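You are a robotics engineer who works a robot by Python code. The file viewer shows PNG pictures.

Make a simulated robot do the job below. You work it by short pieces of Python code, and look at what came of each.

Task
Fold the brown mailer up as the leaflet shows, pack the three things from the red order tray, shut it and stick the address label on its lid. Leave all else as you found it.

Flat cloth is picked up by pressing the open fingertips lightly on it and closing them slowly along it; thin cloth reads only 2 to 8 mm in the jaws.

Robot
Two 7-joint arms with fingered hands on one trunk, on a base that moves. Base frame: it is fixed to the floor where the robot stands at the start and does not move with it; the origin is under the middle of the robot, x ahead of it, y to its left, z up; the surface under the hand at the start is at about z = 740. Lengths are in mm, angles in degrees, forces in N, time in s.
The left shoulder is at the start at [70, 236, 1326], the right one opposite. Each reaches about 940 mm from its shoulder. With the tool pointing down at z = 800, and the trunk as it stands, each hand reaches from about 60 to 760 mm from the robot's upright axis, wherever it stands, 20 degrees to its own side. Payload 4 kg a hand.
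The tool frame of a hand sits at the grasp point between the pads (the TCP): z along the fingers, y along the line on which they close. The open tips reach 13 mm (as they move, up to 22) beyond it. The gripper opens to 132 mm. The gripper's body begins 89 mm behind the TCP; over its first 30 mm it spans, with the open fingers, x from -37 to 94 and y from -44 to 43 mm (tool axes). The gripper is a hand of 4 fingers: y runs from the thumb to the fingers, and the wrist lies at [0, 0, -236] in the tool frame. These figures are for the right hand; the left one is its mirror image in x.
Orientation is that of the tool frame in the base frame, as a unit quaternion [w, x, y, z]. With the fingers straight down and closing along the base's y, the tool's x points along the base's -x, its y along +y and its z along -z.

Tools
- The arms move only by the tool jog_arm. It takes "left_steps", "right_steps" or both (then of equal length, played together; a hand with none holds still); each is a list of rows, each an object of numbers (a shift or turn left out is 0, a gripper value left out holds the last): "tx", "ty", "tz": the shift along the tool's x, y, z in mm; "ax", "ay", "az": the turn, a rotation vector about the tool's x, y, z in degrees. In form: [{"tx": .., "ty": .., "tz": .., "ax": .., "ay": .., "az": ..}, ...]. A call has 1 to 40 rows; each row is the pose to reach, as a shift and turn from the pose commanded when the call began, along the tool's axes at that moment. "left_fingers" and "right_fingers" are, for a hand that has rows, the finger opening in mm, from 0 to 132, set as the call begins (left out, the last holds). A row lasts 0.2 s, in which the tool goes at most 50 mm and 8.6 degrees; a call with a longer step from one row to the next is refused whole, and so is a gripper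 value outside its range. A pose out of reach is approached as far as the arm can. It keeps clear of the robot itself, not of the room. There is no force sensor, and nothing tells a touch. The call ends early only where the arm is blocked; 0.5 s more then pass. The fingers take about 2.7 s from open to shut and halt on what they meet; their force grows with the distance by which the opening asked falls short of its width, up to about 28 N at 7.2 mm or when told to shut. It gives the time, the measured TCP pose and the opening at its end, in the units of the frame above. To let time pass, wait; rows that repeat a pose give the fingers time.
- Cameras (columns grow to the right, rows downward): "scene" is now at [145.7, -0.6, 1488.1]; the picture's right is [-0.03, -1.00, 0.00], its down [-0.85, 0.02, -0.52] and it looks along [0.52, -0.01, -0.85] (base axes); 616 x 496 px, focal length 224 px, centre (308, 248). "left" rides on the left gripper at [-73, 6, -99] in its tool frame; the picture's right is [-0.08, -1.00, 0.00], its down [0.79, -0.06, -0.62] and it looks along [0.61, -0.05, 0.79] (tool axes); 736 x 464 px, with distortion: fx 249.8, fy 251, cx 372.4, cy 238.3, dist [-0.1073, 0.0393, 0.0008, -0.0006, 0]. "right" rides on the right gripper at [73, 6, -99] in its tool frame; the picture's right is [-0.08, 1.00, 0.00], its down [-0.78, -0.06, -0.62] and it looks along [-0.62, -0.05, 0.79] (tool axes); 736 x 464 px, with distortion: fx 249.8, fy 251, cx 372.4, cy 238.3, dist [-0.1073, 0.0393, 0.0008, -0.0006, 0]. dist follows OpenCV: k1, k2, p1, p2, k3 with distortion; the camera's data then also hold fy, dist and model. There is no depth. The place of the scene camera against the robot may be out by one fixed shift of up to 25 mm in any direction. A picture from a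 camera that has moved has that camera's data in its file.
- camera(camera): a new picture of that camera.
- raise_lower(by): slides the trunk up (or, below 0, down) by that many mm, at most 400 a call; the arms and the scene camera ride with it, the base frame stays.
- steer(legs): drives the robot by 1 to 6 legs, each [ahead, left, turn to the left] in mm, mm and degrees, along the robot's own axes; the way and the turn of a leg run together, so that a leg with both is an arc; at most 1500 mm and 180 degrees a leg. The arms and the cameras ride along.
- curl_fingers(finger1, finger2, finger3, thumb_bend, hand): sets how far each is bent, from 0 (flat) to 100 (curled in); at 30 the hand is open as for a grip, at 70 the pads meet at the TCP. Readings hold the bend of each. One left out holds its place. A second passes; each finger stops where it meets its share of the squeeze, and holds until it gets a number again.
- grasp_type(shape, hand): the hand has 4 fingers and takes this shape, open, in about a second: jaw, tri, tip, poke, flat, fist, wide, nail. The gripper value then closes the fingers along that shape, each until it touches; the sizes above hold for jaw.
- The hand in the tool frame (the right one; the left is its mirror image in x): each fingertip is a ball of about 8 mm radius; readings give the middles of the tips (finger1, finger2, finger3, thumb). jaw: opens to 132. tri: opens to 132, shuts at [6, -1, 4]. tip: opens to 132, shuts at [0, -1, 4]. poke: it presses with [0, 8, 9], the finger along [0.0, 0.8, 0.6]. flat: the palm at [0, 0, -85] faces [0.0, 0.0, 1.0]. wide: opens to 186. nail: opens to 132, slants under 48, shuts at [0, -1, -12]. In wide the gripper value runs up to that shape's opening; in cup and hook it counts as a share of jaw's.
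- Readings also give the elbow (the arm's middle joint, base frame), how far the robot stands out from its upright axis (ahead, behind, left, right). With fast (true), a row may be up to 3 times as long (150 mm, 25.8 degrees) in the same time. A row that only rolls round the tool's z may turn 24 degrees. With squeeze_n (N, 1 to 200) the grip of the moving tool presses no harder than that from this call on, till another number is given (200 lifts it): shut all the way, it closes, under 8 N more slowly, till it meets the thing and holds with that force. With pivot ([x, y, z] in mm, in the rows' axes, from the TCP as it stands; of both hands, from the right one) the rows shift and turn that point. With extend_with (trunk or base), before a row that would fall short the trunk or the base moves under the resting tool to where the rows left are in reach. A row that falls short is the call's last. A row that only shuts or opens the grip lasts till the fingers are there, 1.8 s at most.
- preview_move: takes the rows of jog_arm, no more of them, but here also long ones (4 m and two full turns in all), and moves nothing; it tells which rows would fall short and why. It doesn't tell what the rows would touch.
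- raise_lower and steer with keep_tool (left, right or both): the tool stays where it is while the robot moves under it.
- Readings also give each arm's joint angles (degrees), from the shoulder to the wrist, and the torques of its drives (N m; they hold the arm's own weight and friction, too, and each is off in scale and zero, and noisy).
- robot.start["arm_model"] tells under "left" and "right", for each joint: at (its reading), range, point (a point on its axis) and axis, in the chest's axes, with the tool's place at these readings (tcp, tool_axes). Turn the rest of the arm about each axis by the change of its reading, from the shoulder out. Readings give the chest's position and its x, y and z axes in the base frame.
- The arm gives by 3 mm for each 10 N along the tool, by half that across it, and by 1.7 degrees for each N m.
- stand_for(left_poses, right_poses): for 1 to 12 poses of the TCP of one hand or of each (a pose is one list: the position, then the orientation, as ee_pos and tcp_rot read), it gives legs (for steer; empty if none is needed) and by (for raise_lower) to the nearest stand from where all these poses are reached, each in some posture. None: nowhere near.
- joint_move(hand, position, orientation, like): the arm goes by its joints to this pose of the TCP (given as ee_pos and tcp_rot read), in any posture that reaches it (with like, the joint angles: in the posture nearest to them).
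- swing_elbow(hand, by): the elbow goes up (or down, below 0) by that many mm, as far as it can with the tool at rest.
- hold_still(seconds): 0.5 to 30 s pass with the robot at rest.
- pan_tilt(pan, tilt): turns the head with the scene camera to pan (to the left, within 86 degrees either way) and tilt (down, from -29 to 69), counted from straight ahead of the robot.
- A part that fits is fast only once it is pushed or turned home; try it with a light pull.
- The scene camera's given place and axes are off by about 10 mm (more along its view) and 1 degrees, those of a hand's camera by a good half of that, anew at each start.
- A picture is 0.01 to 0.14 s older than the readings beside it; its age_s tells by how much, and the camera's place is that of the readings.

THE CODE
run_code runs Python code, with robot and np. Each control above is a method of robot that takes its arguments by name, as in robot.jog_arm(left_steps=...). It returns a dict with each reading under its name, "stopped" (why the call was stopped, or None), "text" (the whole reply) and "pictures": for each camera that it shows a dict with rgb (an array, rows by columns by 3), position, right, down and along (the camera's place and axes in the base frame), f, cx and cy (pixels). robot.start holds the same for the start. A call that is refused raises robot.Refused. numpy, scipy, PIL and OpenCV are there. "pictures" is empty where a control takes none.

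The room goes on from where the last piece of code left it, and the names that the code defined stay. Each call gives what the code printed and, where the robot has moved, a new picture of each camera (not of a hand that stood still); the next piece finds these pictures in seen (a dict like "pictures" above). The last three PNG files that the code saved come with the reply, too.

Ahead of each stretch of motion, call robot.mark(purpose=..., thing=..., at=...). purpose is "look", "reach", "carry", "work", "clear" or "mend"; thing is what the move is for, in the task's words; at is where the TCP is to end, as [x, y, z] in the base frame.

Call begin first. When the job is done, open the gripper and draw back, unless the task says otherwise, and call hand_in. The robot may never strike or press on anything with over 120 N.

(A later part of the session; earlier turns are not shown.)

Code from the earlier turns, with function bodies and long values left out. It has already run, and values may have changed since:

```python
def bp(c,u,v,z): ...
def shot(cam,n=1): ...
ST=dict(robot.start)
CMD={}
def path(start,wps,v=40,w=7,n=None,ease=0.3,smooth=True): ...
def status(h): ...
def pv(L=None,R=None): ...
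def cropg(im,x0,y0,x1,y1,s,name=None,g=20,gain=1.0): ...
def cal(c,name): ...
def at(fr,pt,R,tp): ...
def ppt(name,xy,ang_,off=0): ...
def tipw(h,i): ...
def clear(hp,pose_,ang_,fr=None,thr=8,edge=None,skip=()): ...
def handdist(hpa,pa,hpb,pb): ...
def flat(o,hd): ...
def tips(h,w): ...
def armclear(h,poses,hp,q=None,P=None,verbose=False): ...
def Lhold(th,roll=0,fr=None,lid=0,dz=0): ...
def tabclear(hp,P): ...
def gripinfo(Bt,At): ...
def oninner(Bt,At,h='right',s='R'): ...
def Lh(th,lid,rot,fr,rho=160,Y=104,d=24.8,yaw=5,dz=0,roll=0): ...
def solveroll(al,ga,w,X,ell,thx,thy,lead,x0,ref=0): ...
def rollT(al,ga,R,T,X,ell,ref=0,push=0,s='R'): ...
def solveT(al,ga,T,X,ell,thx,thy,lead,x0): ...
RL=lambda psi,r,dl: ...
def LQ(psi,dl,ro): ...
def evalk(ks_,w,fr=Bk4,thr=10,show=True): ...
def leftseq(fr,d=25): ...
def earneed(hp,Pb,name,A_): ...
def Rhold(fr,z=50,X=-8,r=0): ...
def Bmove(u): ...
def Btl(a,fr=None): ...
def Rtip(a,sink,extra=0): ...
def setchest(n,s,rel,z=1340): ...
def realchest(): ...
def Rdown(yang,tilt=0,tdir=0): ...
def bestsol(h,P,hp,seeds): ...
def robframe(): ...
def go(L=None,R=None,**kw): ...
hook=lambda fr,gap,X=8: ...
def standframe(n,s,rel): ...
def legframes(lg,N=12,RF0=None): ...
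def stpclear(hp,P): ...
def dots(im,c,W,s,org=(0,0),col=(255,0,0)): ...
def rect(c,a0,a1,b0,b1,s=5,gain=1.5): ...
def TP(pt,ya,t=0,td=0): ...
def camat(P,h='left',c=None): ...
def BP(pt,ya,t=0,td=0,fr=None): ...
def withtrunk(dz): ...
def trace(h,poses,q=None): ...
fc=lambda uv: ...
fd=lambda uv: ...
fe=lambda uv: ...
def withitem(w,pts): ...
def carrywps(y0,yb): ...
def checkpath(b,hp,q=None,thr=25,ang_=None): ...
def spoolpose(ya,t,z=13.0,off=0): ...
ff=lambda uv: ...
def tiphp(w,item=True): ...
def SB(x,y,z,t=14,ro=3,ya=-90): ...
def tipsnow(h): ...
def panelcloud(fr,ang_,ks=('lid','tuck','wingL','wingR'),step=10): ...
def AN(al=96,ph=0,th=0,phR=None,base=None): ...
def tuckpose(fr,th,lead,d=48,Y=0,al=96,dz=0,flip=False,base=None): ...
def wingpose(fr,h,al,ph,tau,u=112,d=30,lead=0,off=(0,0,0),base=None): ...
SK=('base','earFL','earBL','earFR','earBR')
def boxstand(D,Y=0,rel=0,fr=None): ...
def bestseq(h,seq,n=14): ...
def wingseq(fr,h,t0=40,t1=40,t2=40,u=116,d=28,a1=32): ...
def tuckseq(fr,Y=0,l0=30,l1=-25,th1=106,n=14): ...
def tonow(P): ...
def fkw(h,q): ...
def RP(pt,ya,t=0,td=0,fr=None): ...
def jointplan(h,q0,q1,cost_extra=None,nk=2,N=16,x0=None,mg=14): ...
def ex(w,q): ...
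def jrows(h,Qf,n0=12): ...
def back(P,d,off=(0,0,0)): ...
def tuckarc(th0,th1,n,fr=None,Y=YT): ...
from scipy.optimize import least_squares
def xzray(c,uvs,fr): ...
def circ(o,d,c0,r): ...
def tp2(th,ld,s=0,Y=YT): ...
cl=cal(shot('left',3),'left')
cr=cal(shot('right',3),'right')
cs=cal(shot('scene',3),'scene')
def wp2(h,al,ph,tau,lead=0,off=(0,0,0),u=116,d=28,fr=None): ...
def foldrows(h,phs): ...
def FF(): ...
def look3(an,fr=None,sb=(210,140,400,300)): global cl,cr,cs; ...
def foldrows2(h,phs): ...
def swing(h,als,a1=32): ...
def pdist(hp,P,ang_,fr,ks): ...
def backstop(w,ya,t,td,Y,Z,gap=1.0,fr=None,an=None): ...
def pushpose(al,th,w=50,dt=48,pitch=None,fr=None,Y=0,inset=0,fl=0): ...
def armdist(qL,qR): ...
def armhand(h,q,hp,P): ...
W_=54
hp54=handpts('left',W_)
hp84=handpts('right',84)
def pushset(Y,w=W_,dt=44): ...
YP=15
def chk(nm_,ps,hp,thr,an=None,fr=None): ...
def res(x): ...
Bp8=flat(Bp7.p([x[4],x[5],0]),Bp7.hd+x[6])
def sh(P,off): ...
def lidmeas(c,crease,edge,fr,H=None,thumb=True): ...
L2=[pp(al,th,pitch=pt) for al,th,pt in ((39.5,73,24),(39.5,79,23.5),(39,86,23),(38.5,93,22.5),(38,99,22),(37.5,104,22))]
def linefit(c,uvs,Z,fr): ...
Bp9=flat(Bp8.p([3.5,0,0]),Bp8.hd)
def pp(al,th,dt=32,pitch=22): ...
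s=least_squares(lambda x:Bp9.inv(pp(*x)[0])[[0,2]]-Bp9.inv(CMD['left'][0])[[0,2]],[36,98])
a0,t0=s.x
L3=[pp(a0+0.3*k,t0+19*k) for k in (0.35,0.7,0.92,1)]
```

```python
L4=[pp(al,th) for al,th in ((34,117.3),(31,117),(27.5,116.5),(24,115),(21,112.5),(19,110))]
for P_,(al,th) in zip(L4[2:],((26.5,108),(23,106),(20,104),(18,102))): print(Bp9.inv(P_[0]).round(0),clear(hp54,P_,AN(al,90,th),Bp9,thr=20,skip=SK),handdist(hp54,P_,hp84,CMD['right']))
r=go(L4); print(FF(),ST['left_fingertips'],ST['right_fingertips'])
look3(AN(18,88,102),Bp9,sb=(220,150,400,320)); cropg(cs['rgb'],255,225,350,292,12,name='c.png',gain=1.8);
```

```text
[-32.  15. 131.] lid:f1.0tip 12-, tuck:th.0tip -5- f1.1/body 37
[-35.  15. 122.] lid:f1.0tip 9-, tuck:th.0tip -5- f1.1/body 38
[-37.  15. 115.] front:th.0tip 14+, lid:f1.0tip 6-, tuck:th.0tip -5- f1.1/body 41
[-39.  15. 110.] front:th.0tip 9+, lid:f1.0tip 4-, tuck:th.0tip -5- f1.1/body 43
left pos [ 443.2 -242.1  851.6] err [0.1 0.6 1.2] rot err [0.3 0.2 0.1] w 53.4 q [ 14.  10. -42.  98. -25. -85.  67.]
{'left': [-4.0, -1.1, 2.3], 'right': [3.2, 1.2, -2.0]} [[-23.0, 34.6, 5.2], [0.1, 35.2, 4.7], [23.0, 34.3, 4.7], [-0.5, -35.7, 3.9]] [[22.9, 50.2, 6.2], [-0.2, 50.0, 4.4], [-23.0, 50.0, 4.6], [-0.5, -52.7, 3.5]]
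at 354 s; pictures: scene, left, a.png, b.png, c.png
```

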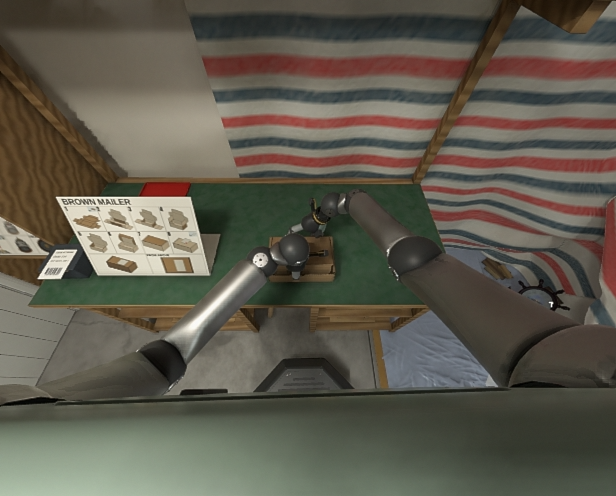

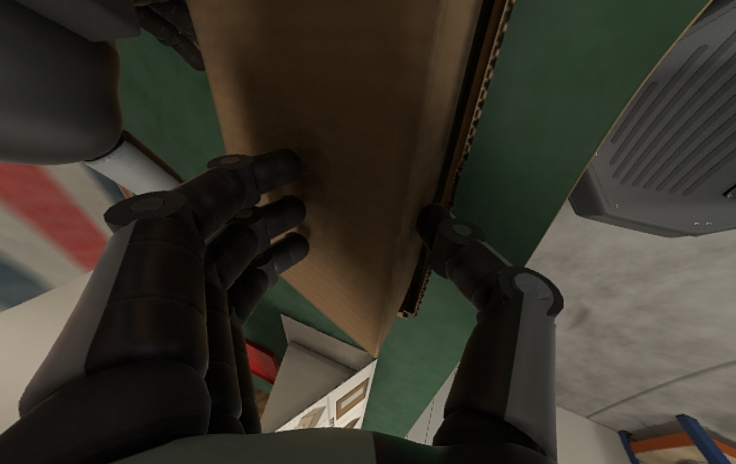

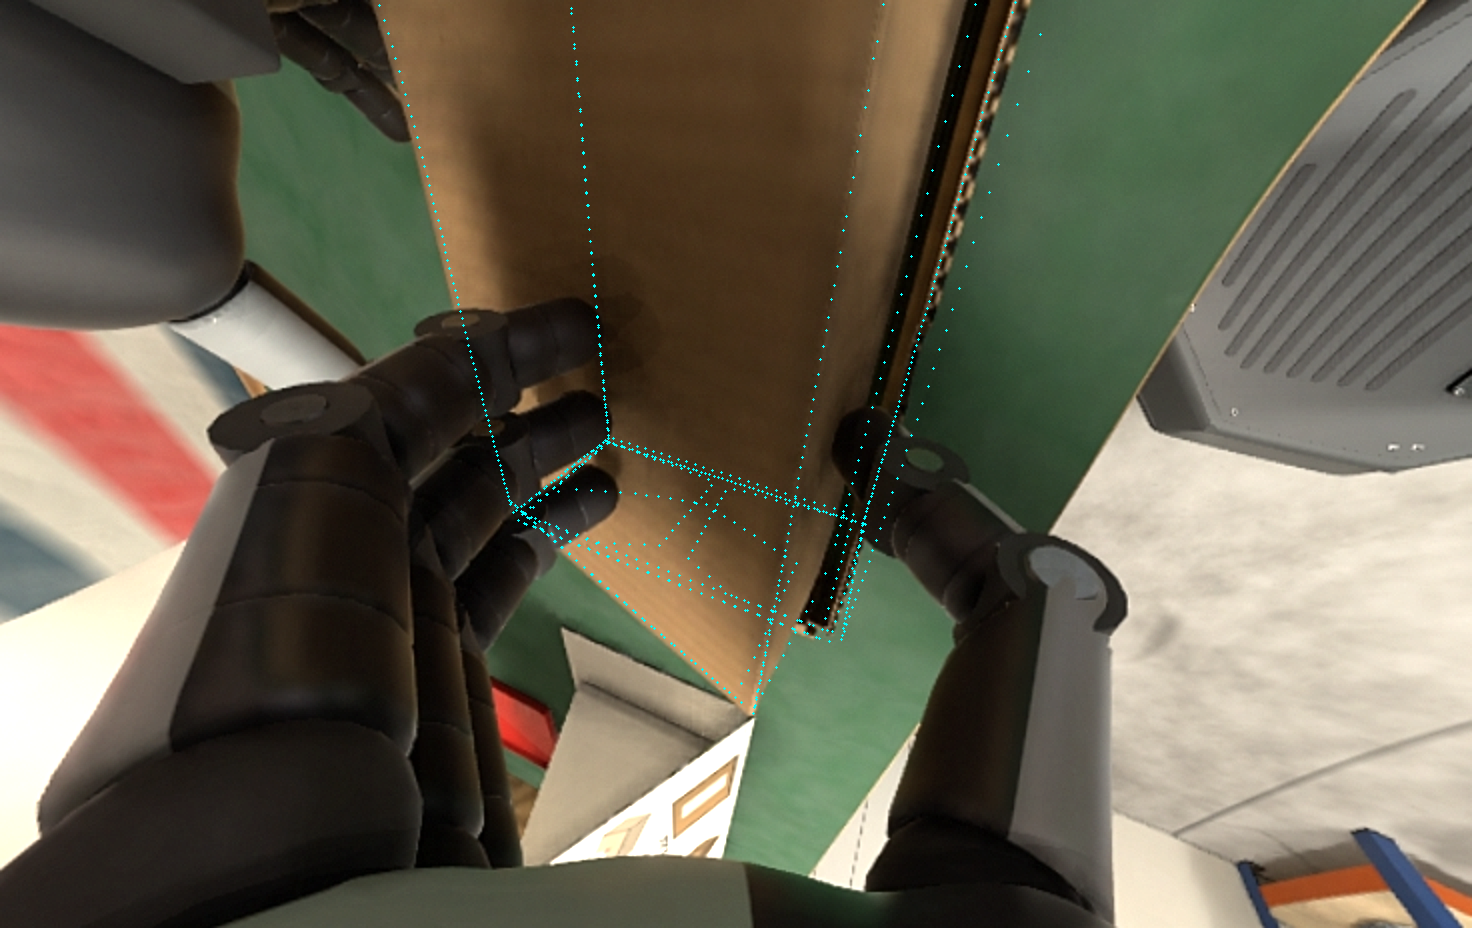

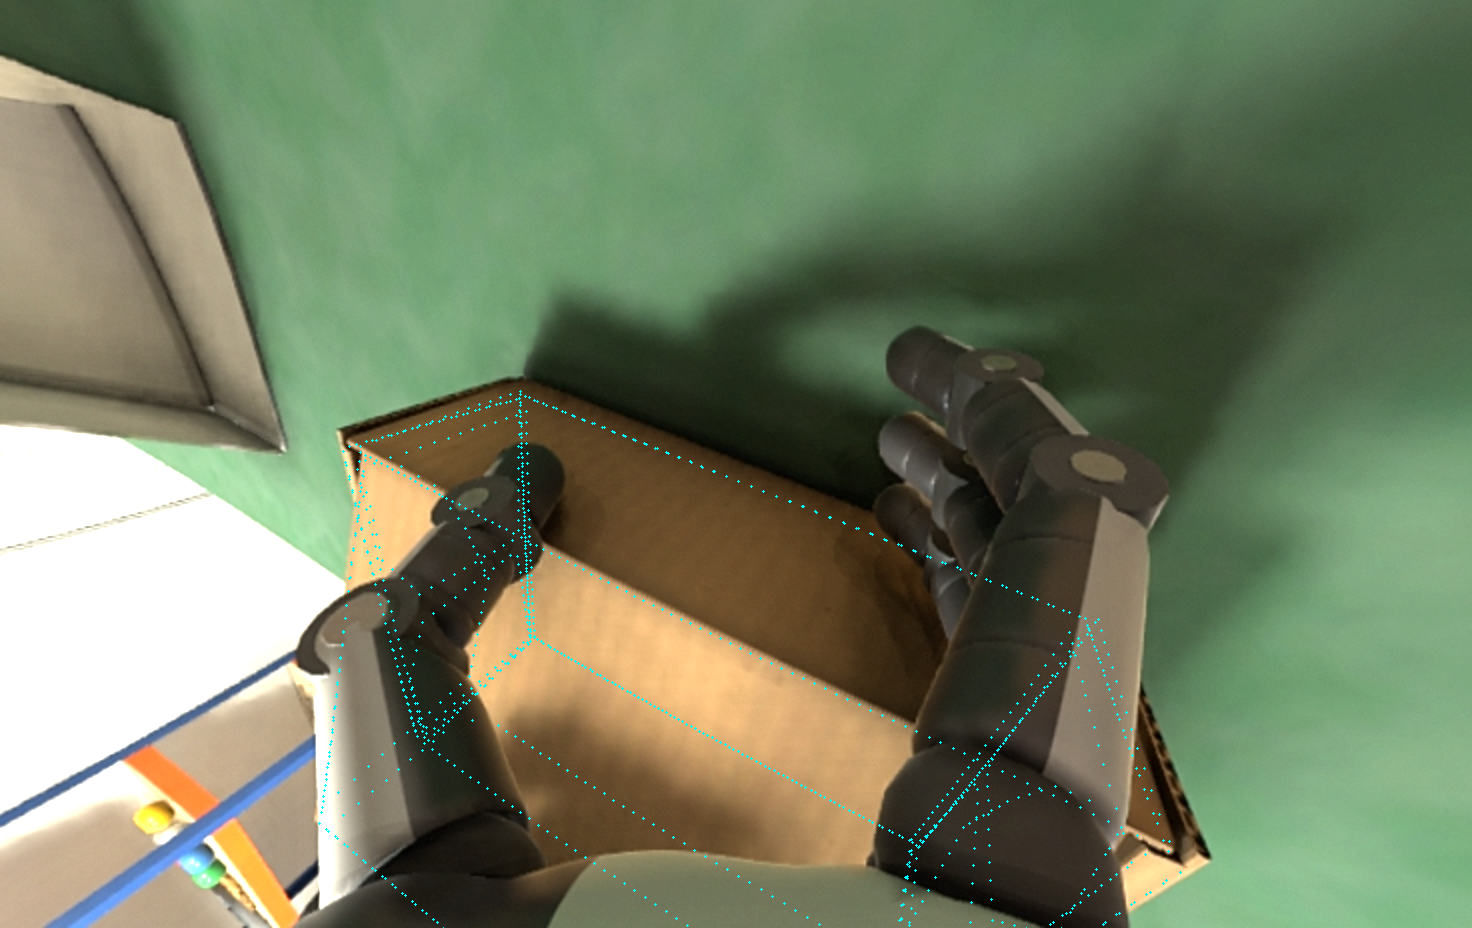

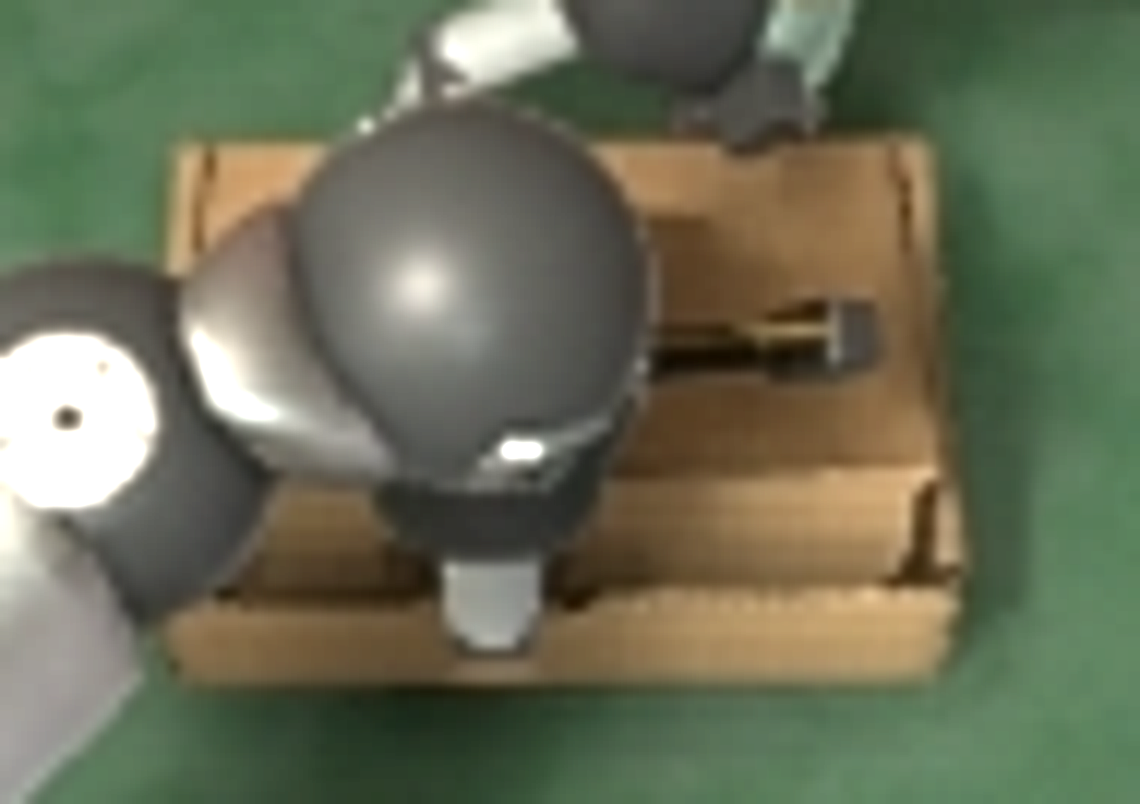

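```python
def fp(al,u,pitch,fr=None,Y=YP): 
    return at(fr or Bp9,ppt('lid',(152+u,Y),AN(al),off=-9.1),Rdown(0,pitch,0),tips('left',W_)[1])
sq=((18.3,96,17),(17,99,11),(14.5,102,6),(11,104,2),(7.5,104,0),(4,104,-1),(1,104,-1),(-1,104,-1))
L5=[fp(*x) for x in sq]; cR=CMD['right']
R5=[cR,cR]+path(cR,[sh(cR,(12,-8,8)),sh(cR,(14,-45,45))],n=6)
for P_,R_,x in zip(L5,R5,sq): print(Bp9.inv(P_[0]).round(0),clear(hp54,P_,AN(x[0],90,93),Bp9,thr=20,skip=SK),handdist(hp54,P_,hp84,R_))
print(pv(L5,R5))
r=go(L5,R5); print(FF(),ST['left_fingertips'],Bp9.inv(tipw('left',1)))
look3(AN(0,90,90),Bp9,sb=(220,150,400,320)); cropg(cs['rgb'],255,225,350,292,12,name='c.png',gain=1.8);
```

```text
[-43.  15. 110.] front:th.0tip 10+, lid:f1.0tip 0-, tuck:th.0tip -4- f1.1/body 44
[-47.  15. 113.] front:th.0tip 15+, lid:f1.0tip 0-, tuck:th.0tip 3- f1.1/body 45
[-51.  15. 112.] front:th.0tip 18-, lid:f1.0tip -0-, tuck:th.0tip 9- f1.2/body 55
[-55.  15. 109.] front:th.0tip 18-, lid:f1.0tip 0-, tuck:th.0tip 13- f1.2/body 61
[-56.  15. 104.] front:th.0tip 15-, lid:f1.0tip 0-, tuck:th.0tip 14- f1.2/body 67
[-57.  15.  99.] front:th.0tip 11-, lid:f1.0tip -0-, tuck:th.0tip 15- f1.2/body 77
[-58.  15.  93.] front:th.0tip 7-, lid:f1.0tip 0-, tuck:th.0tip 16- f1.2/th.2 84
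[-58.  15.  90.] front:th.0tip 5-, lid:f1.0tip 0-, tuck:th.0tip 17- f1.2/th.2 85
every row is in reach
left pos [ 425.  -236.9  829.5] err [ 0.1  0.2 -0.7] rot err [-0.  -0.2 -0.1] w 53.1 q [  12.   -7.  -25.   86.   -6. -100.   31.]
right pos [ 578.5 -349.3  837.2] err [-0.2  0.6  1.6] rot err [-0.1  0.1 -0.1] w 85.0 q [ 46.   6. -26.  39. -63. -40. 152.]
{'left': [1.0, -1.2, 1.9], 'right': [-0.3, 1.1, -1.4]} [[-23.0, 34.6, 5.2], [0.1, 35.2, 4.7], [22.9, 33.4, 4.4], [-0.5, -35.7, 3.9]] [-23.3  15.3  83.7]
at 357 s; pictures: scene, right, left, a.png, b.png, c.png
```

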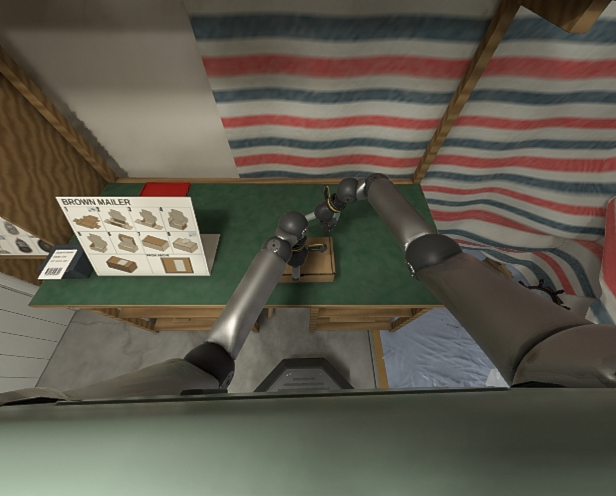

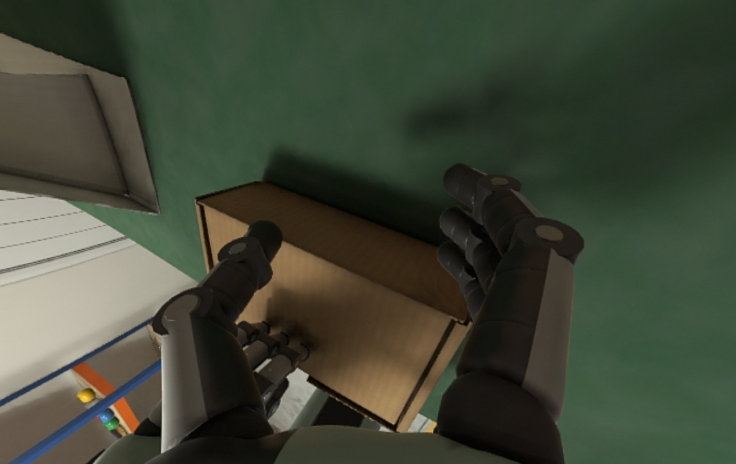

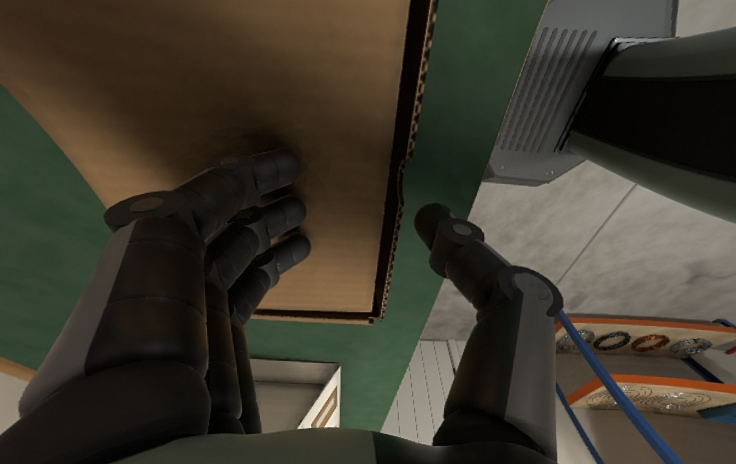

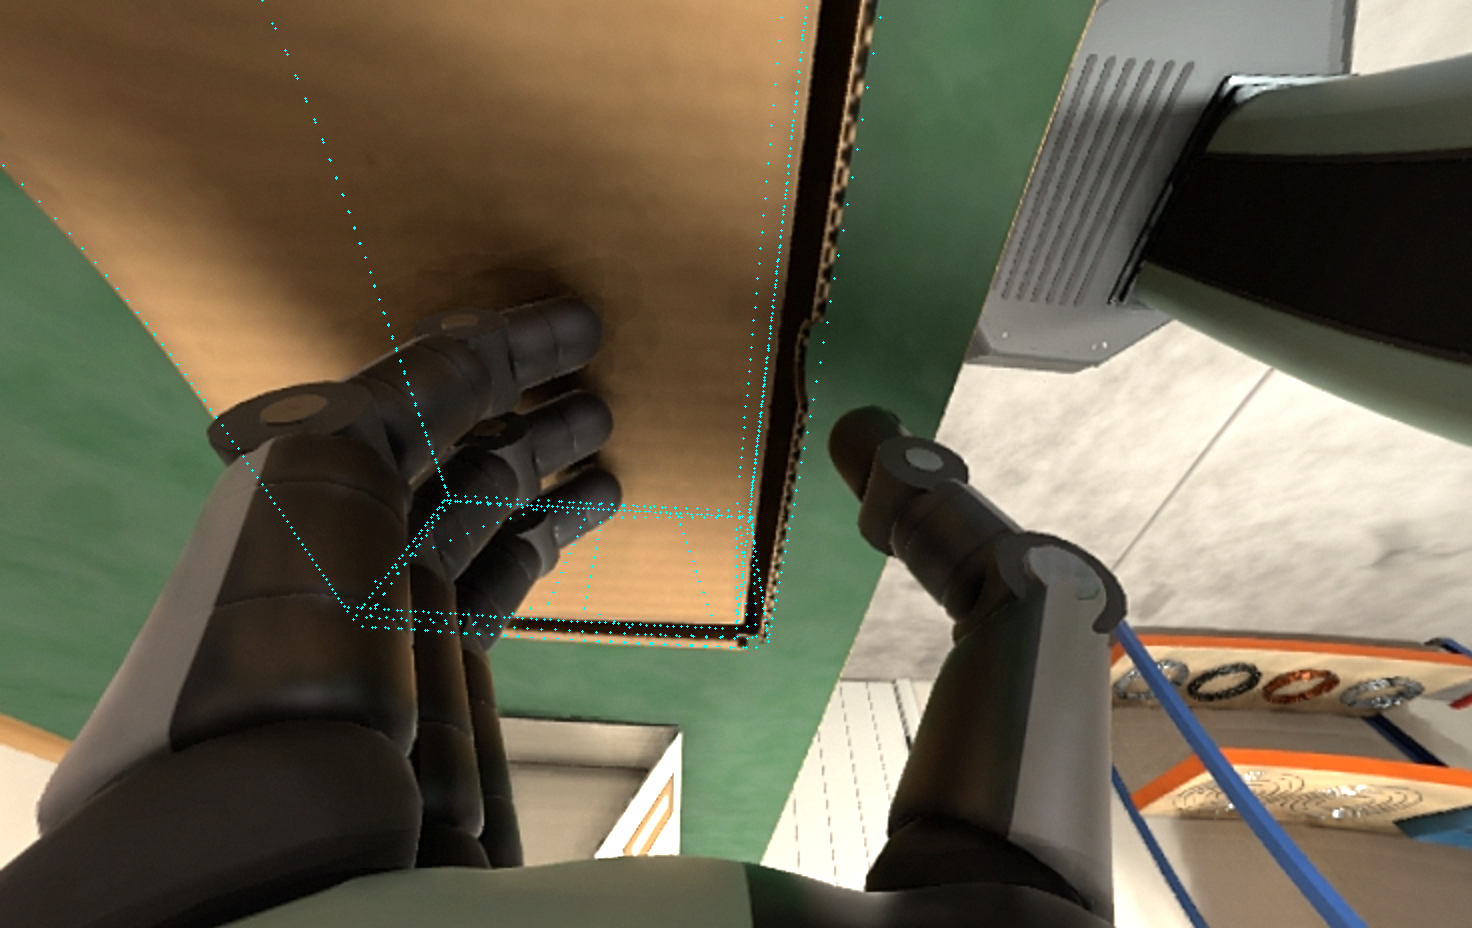

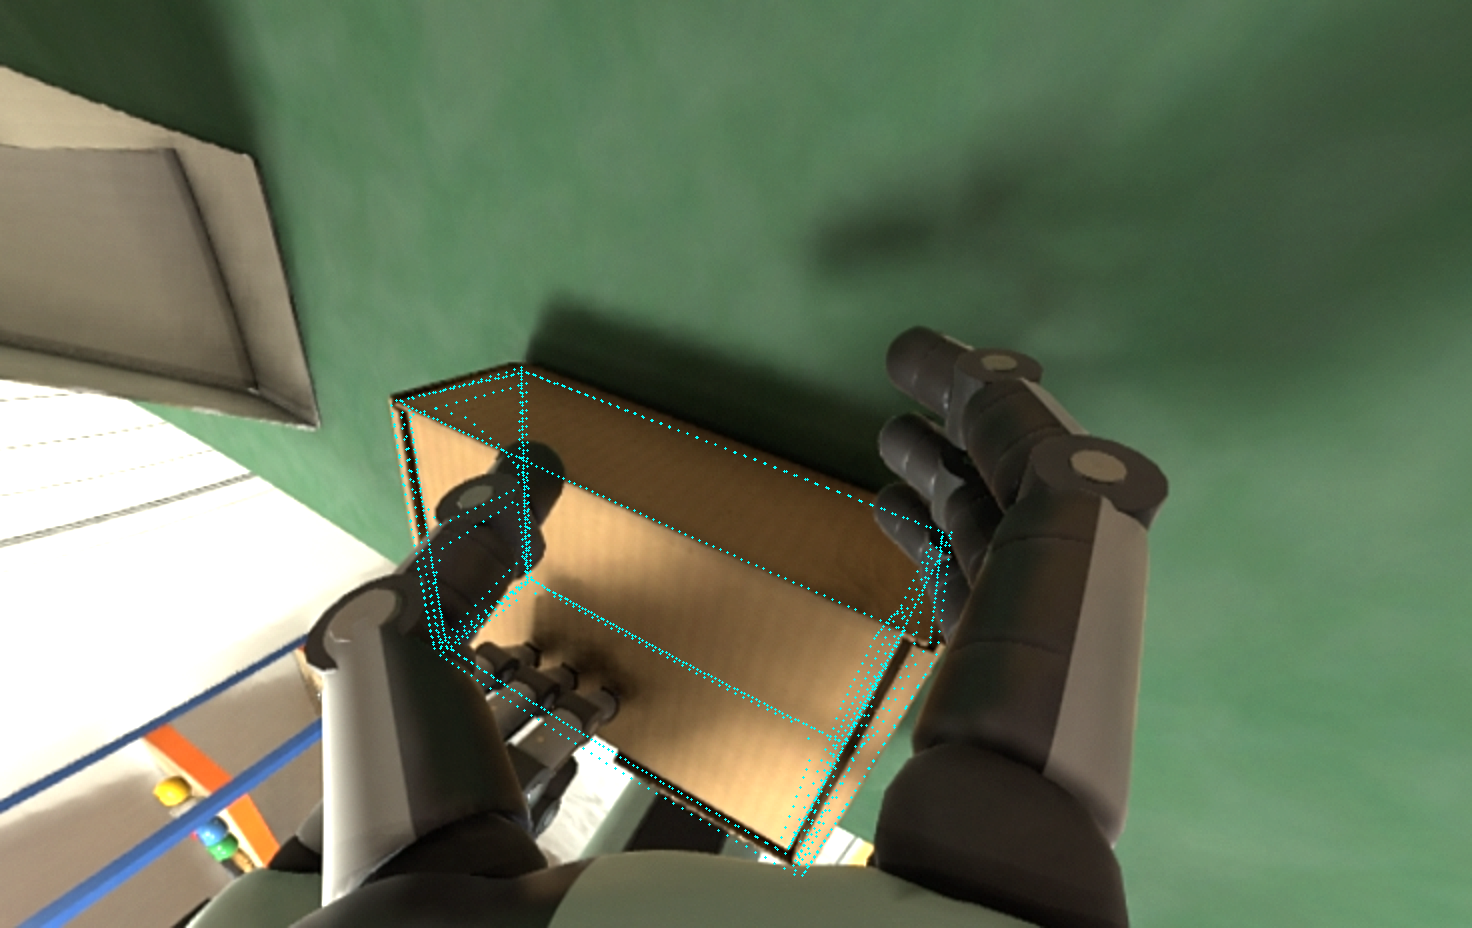

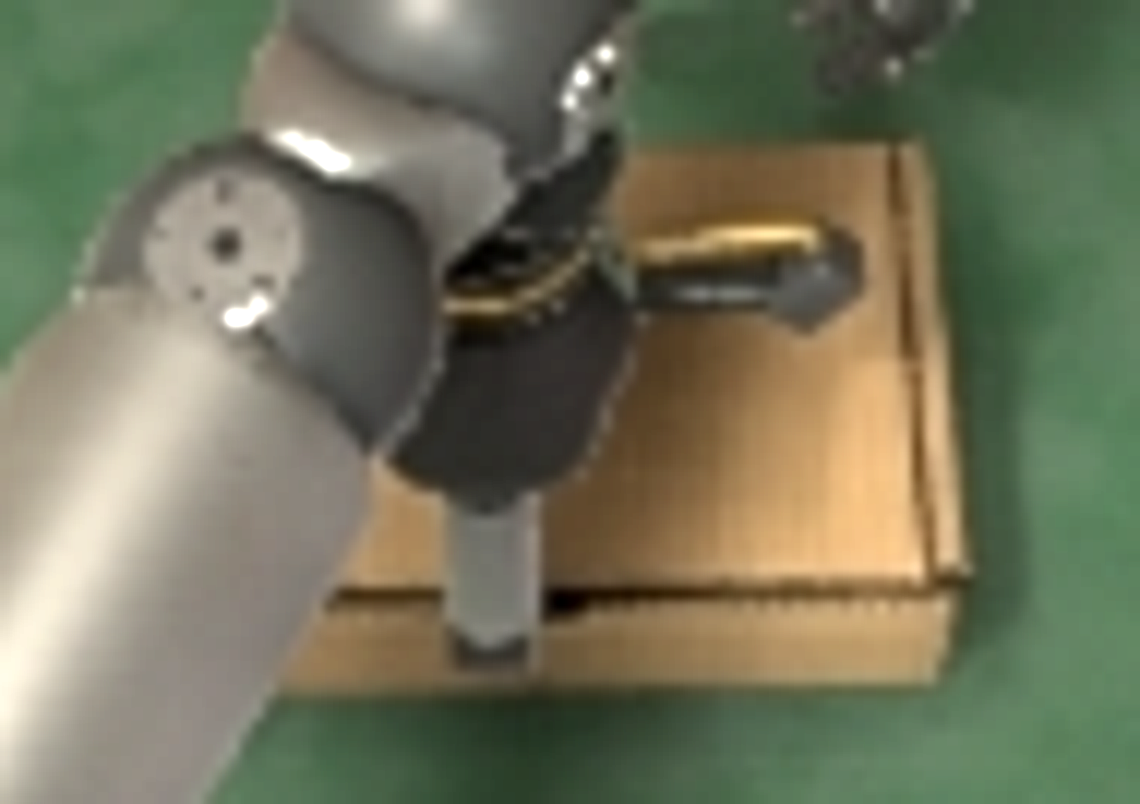

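```python
cL=CMD['left']; cR=CMD['right']
Lu=path(cL,[sh(cL,(0,0,12)),BP([-75,60,150],5,14,0,Bp9)],v=[10,26],w=6)
Ru=path(cR,[BP([20,-190,190],-72,36,30,Bp9)],n=len(Lu))
print(len(Lu),len(Ru),pv(Lu,Ru),[handdist(hp54,a,hp84,b) for a,b in zip(Lu,Ru)])
robot.mark(purpose='clear',thing="the mailer's lid",at=[float(x) for x in Lu[-1][0]])
r=go(Lu,Ru)
look3(AN(0,90,90),Bp9,sb=(220,150,400,320)); cropg(cs['rgb'],255,225,350,292,12,name='c.png',gain=1.8);
```

```text
5 5 every row is in reach ['f1.2/th.1 70', 'cam/body 63', 'cam/th.2 66', 'cam/th.2 85', 'cam/th.2 115']
left pos [ 420.6 -188.4  890. ] err [-1.6  0.9 -0.6] rot err [-0.1  0.3 -0.2] w 53.2 q [  4.   6. -33. 110.   2. -99.  36.]
right pos [ 439.2 -456.4  932.3] err [-0.9 -0.3  1.7] rot err [0.2 0.2 0.1] w 85.0 q [ 12.  32. -13. 108. -67. -47. 166.]
at 359 s; pictures: scene, right, left, a.png, b.png, c.png
```

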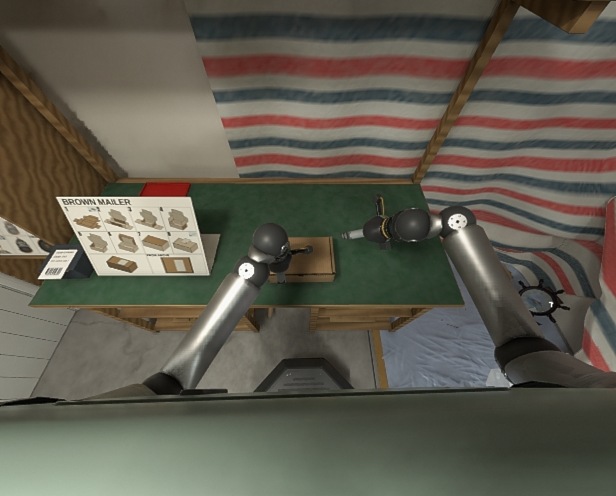

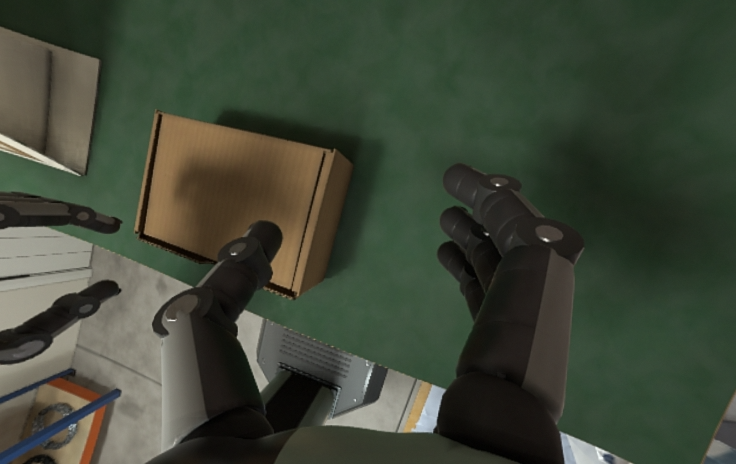

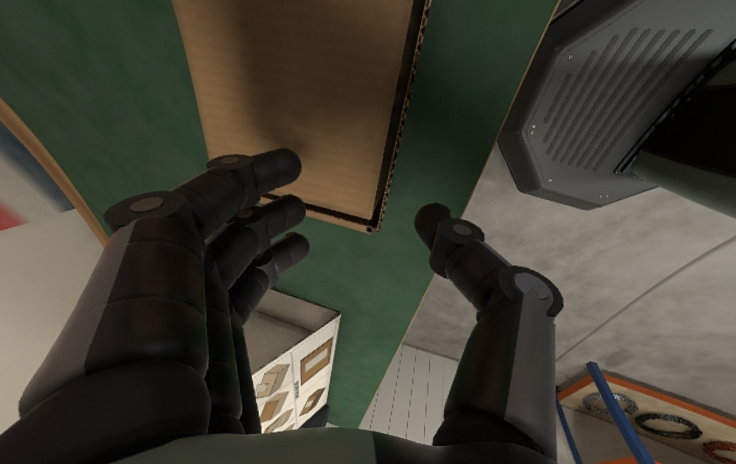

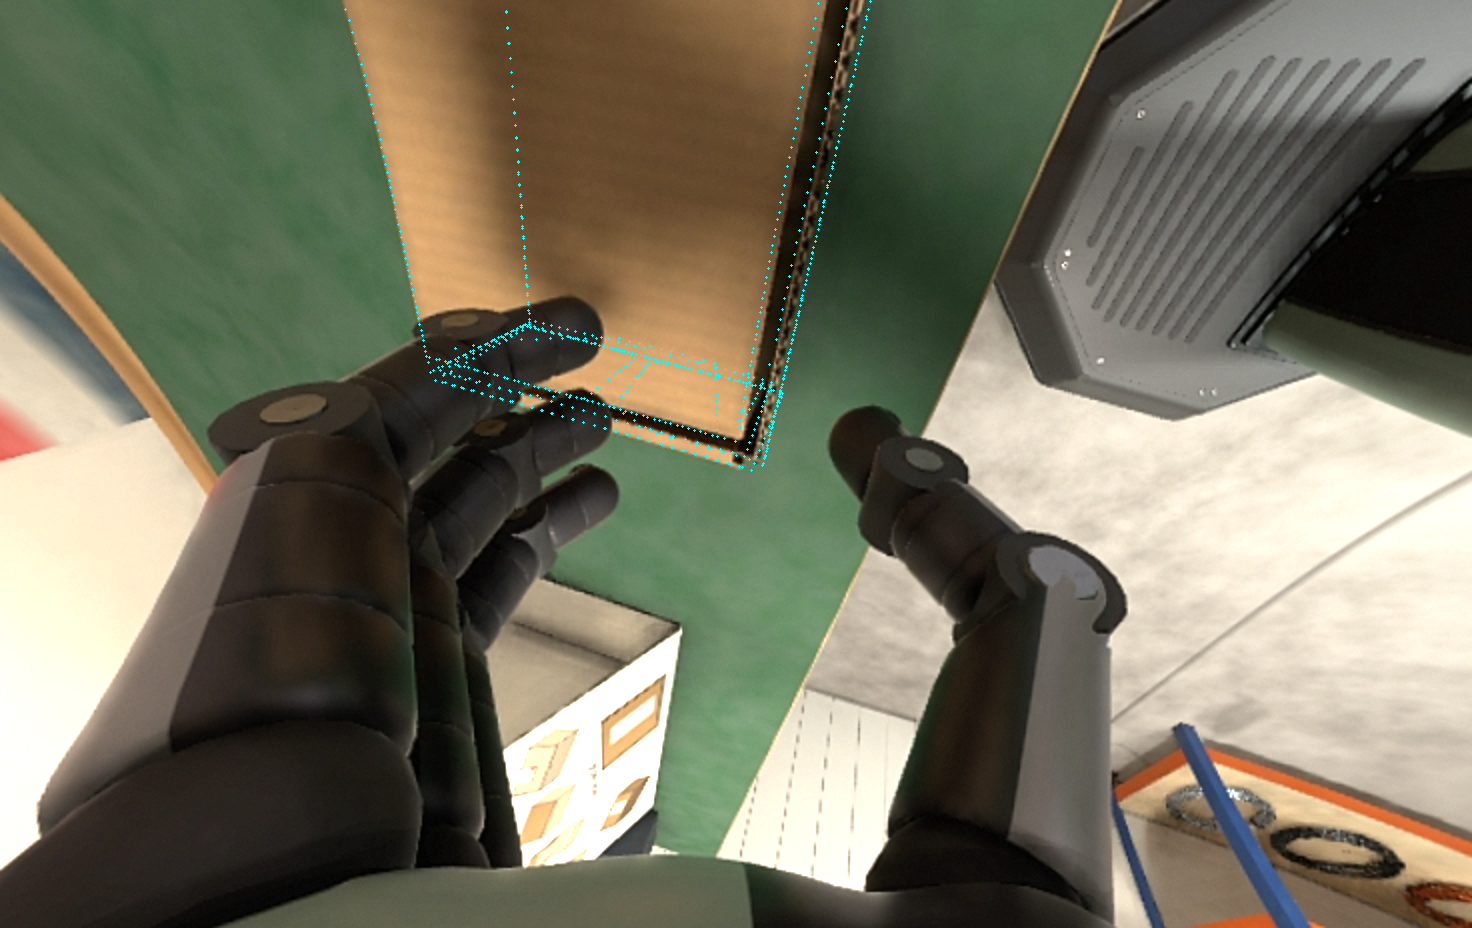

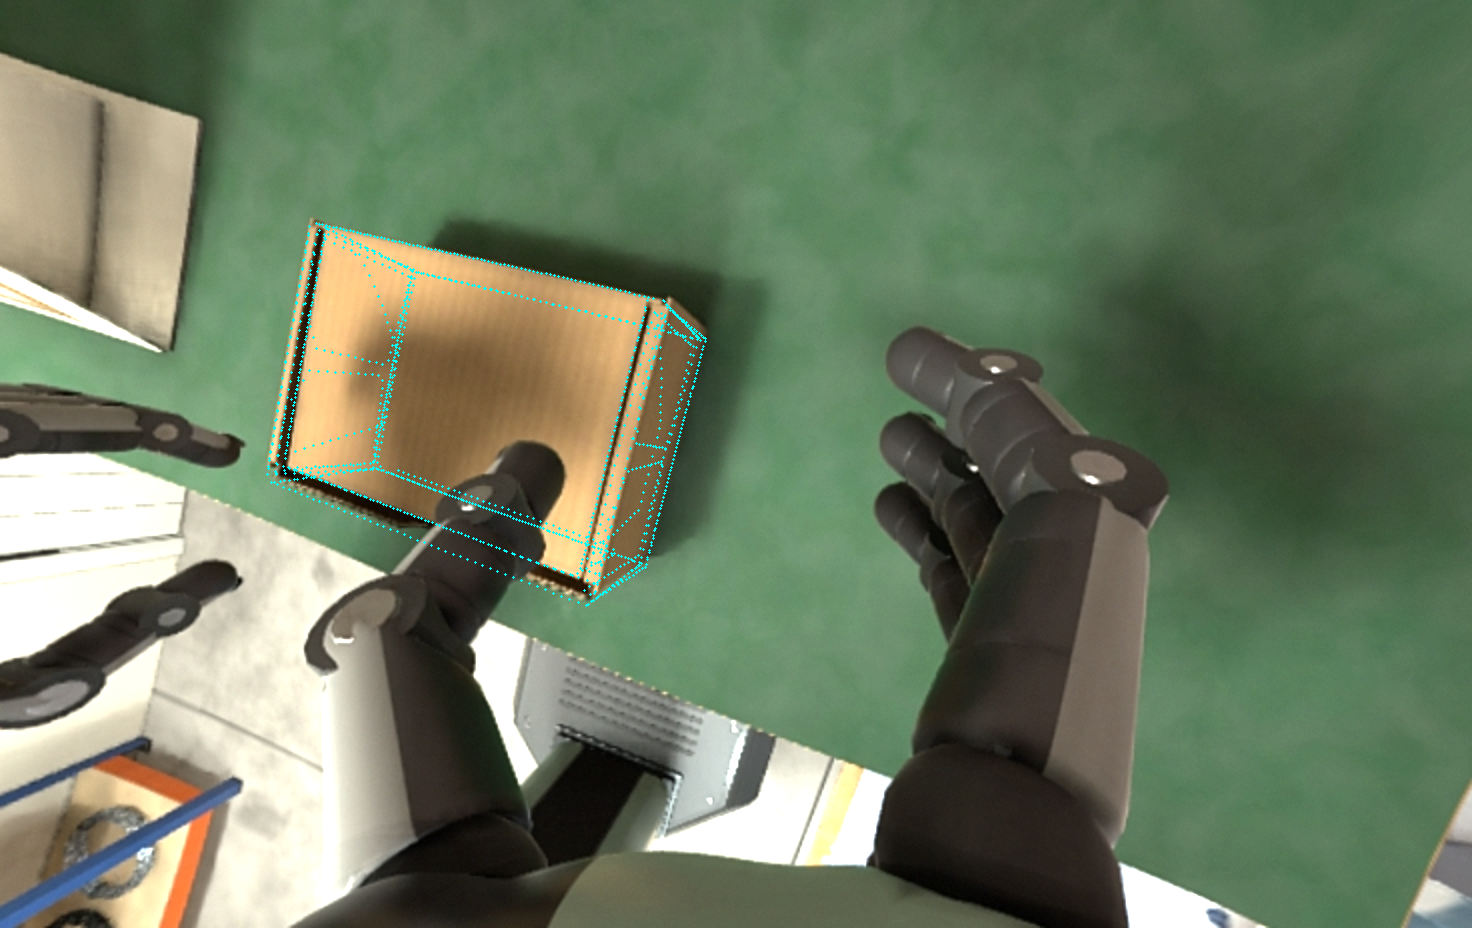

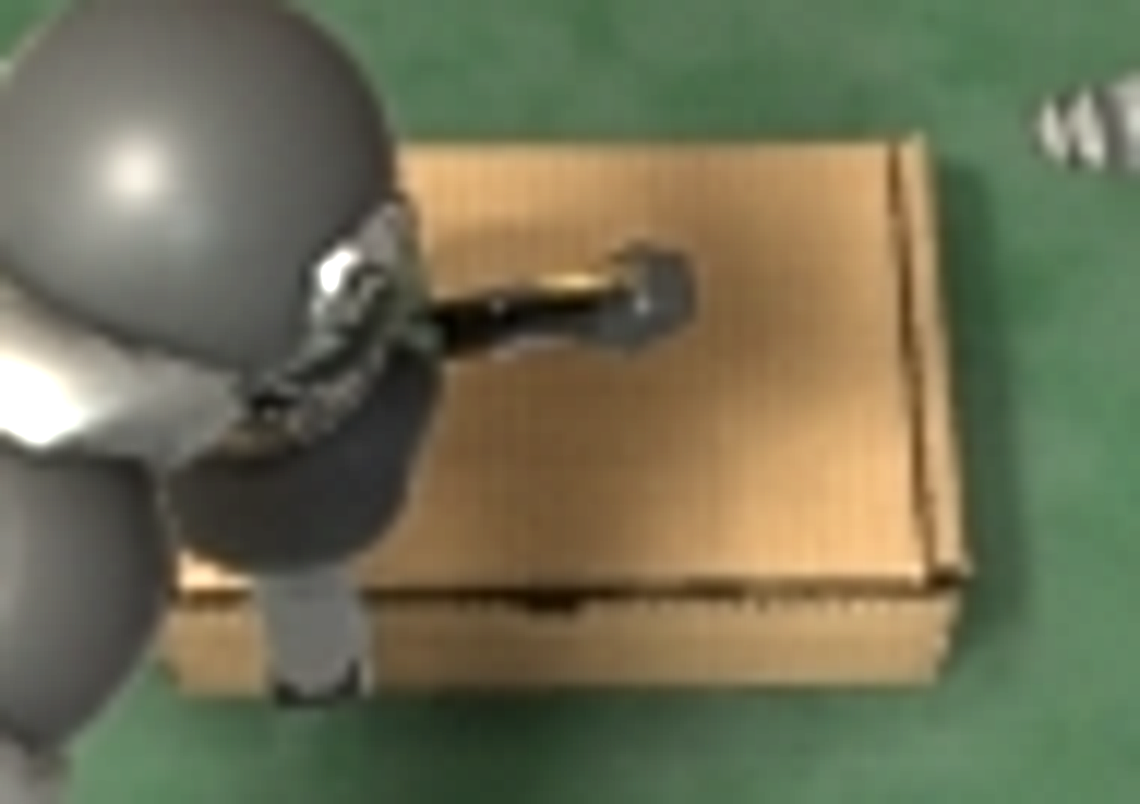

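```python
csA=cal(shot('scene',8),'scene'); cropg(csA['rgb'],20,225,110,300,12,name='a.png',gain=1.3)
cs0=cal(robot.start['pictures']['scene'],'scene'); cropg(cs0['rgb'],120,180,200,250,12,name='b.png',gain=1.3)
cl0=cal(robot.start['pictures']['left'],'left'); cropg(cl0['rgb'],0,0,736,464,2,name='c.png',gain=1.5)
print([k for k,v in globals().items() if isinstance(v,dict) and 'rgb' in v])
```

```text
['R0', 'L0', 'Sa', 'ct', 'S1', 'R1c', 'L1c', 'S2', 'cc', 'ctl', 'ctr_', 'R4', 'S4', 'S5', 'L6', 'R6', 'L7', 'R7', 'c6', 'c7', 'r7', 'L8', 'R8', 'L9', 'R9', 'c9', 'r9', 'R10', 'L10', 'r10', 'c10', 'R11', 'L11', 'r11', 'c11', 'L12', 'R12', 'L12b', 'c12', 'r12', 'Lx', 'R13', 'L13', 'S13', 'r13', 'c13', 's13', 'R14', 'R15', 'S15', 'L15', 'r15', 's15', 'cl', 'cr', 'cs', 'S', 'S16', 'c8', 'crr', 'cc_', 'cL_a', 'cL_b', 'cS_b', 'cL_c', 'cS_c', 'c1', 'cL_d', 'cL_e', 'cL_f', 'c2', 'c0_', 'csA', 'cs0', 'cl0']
at 359 s; pictures: a.png, b.png, c.png
```

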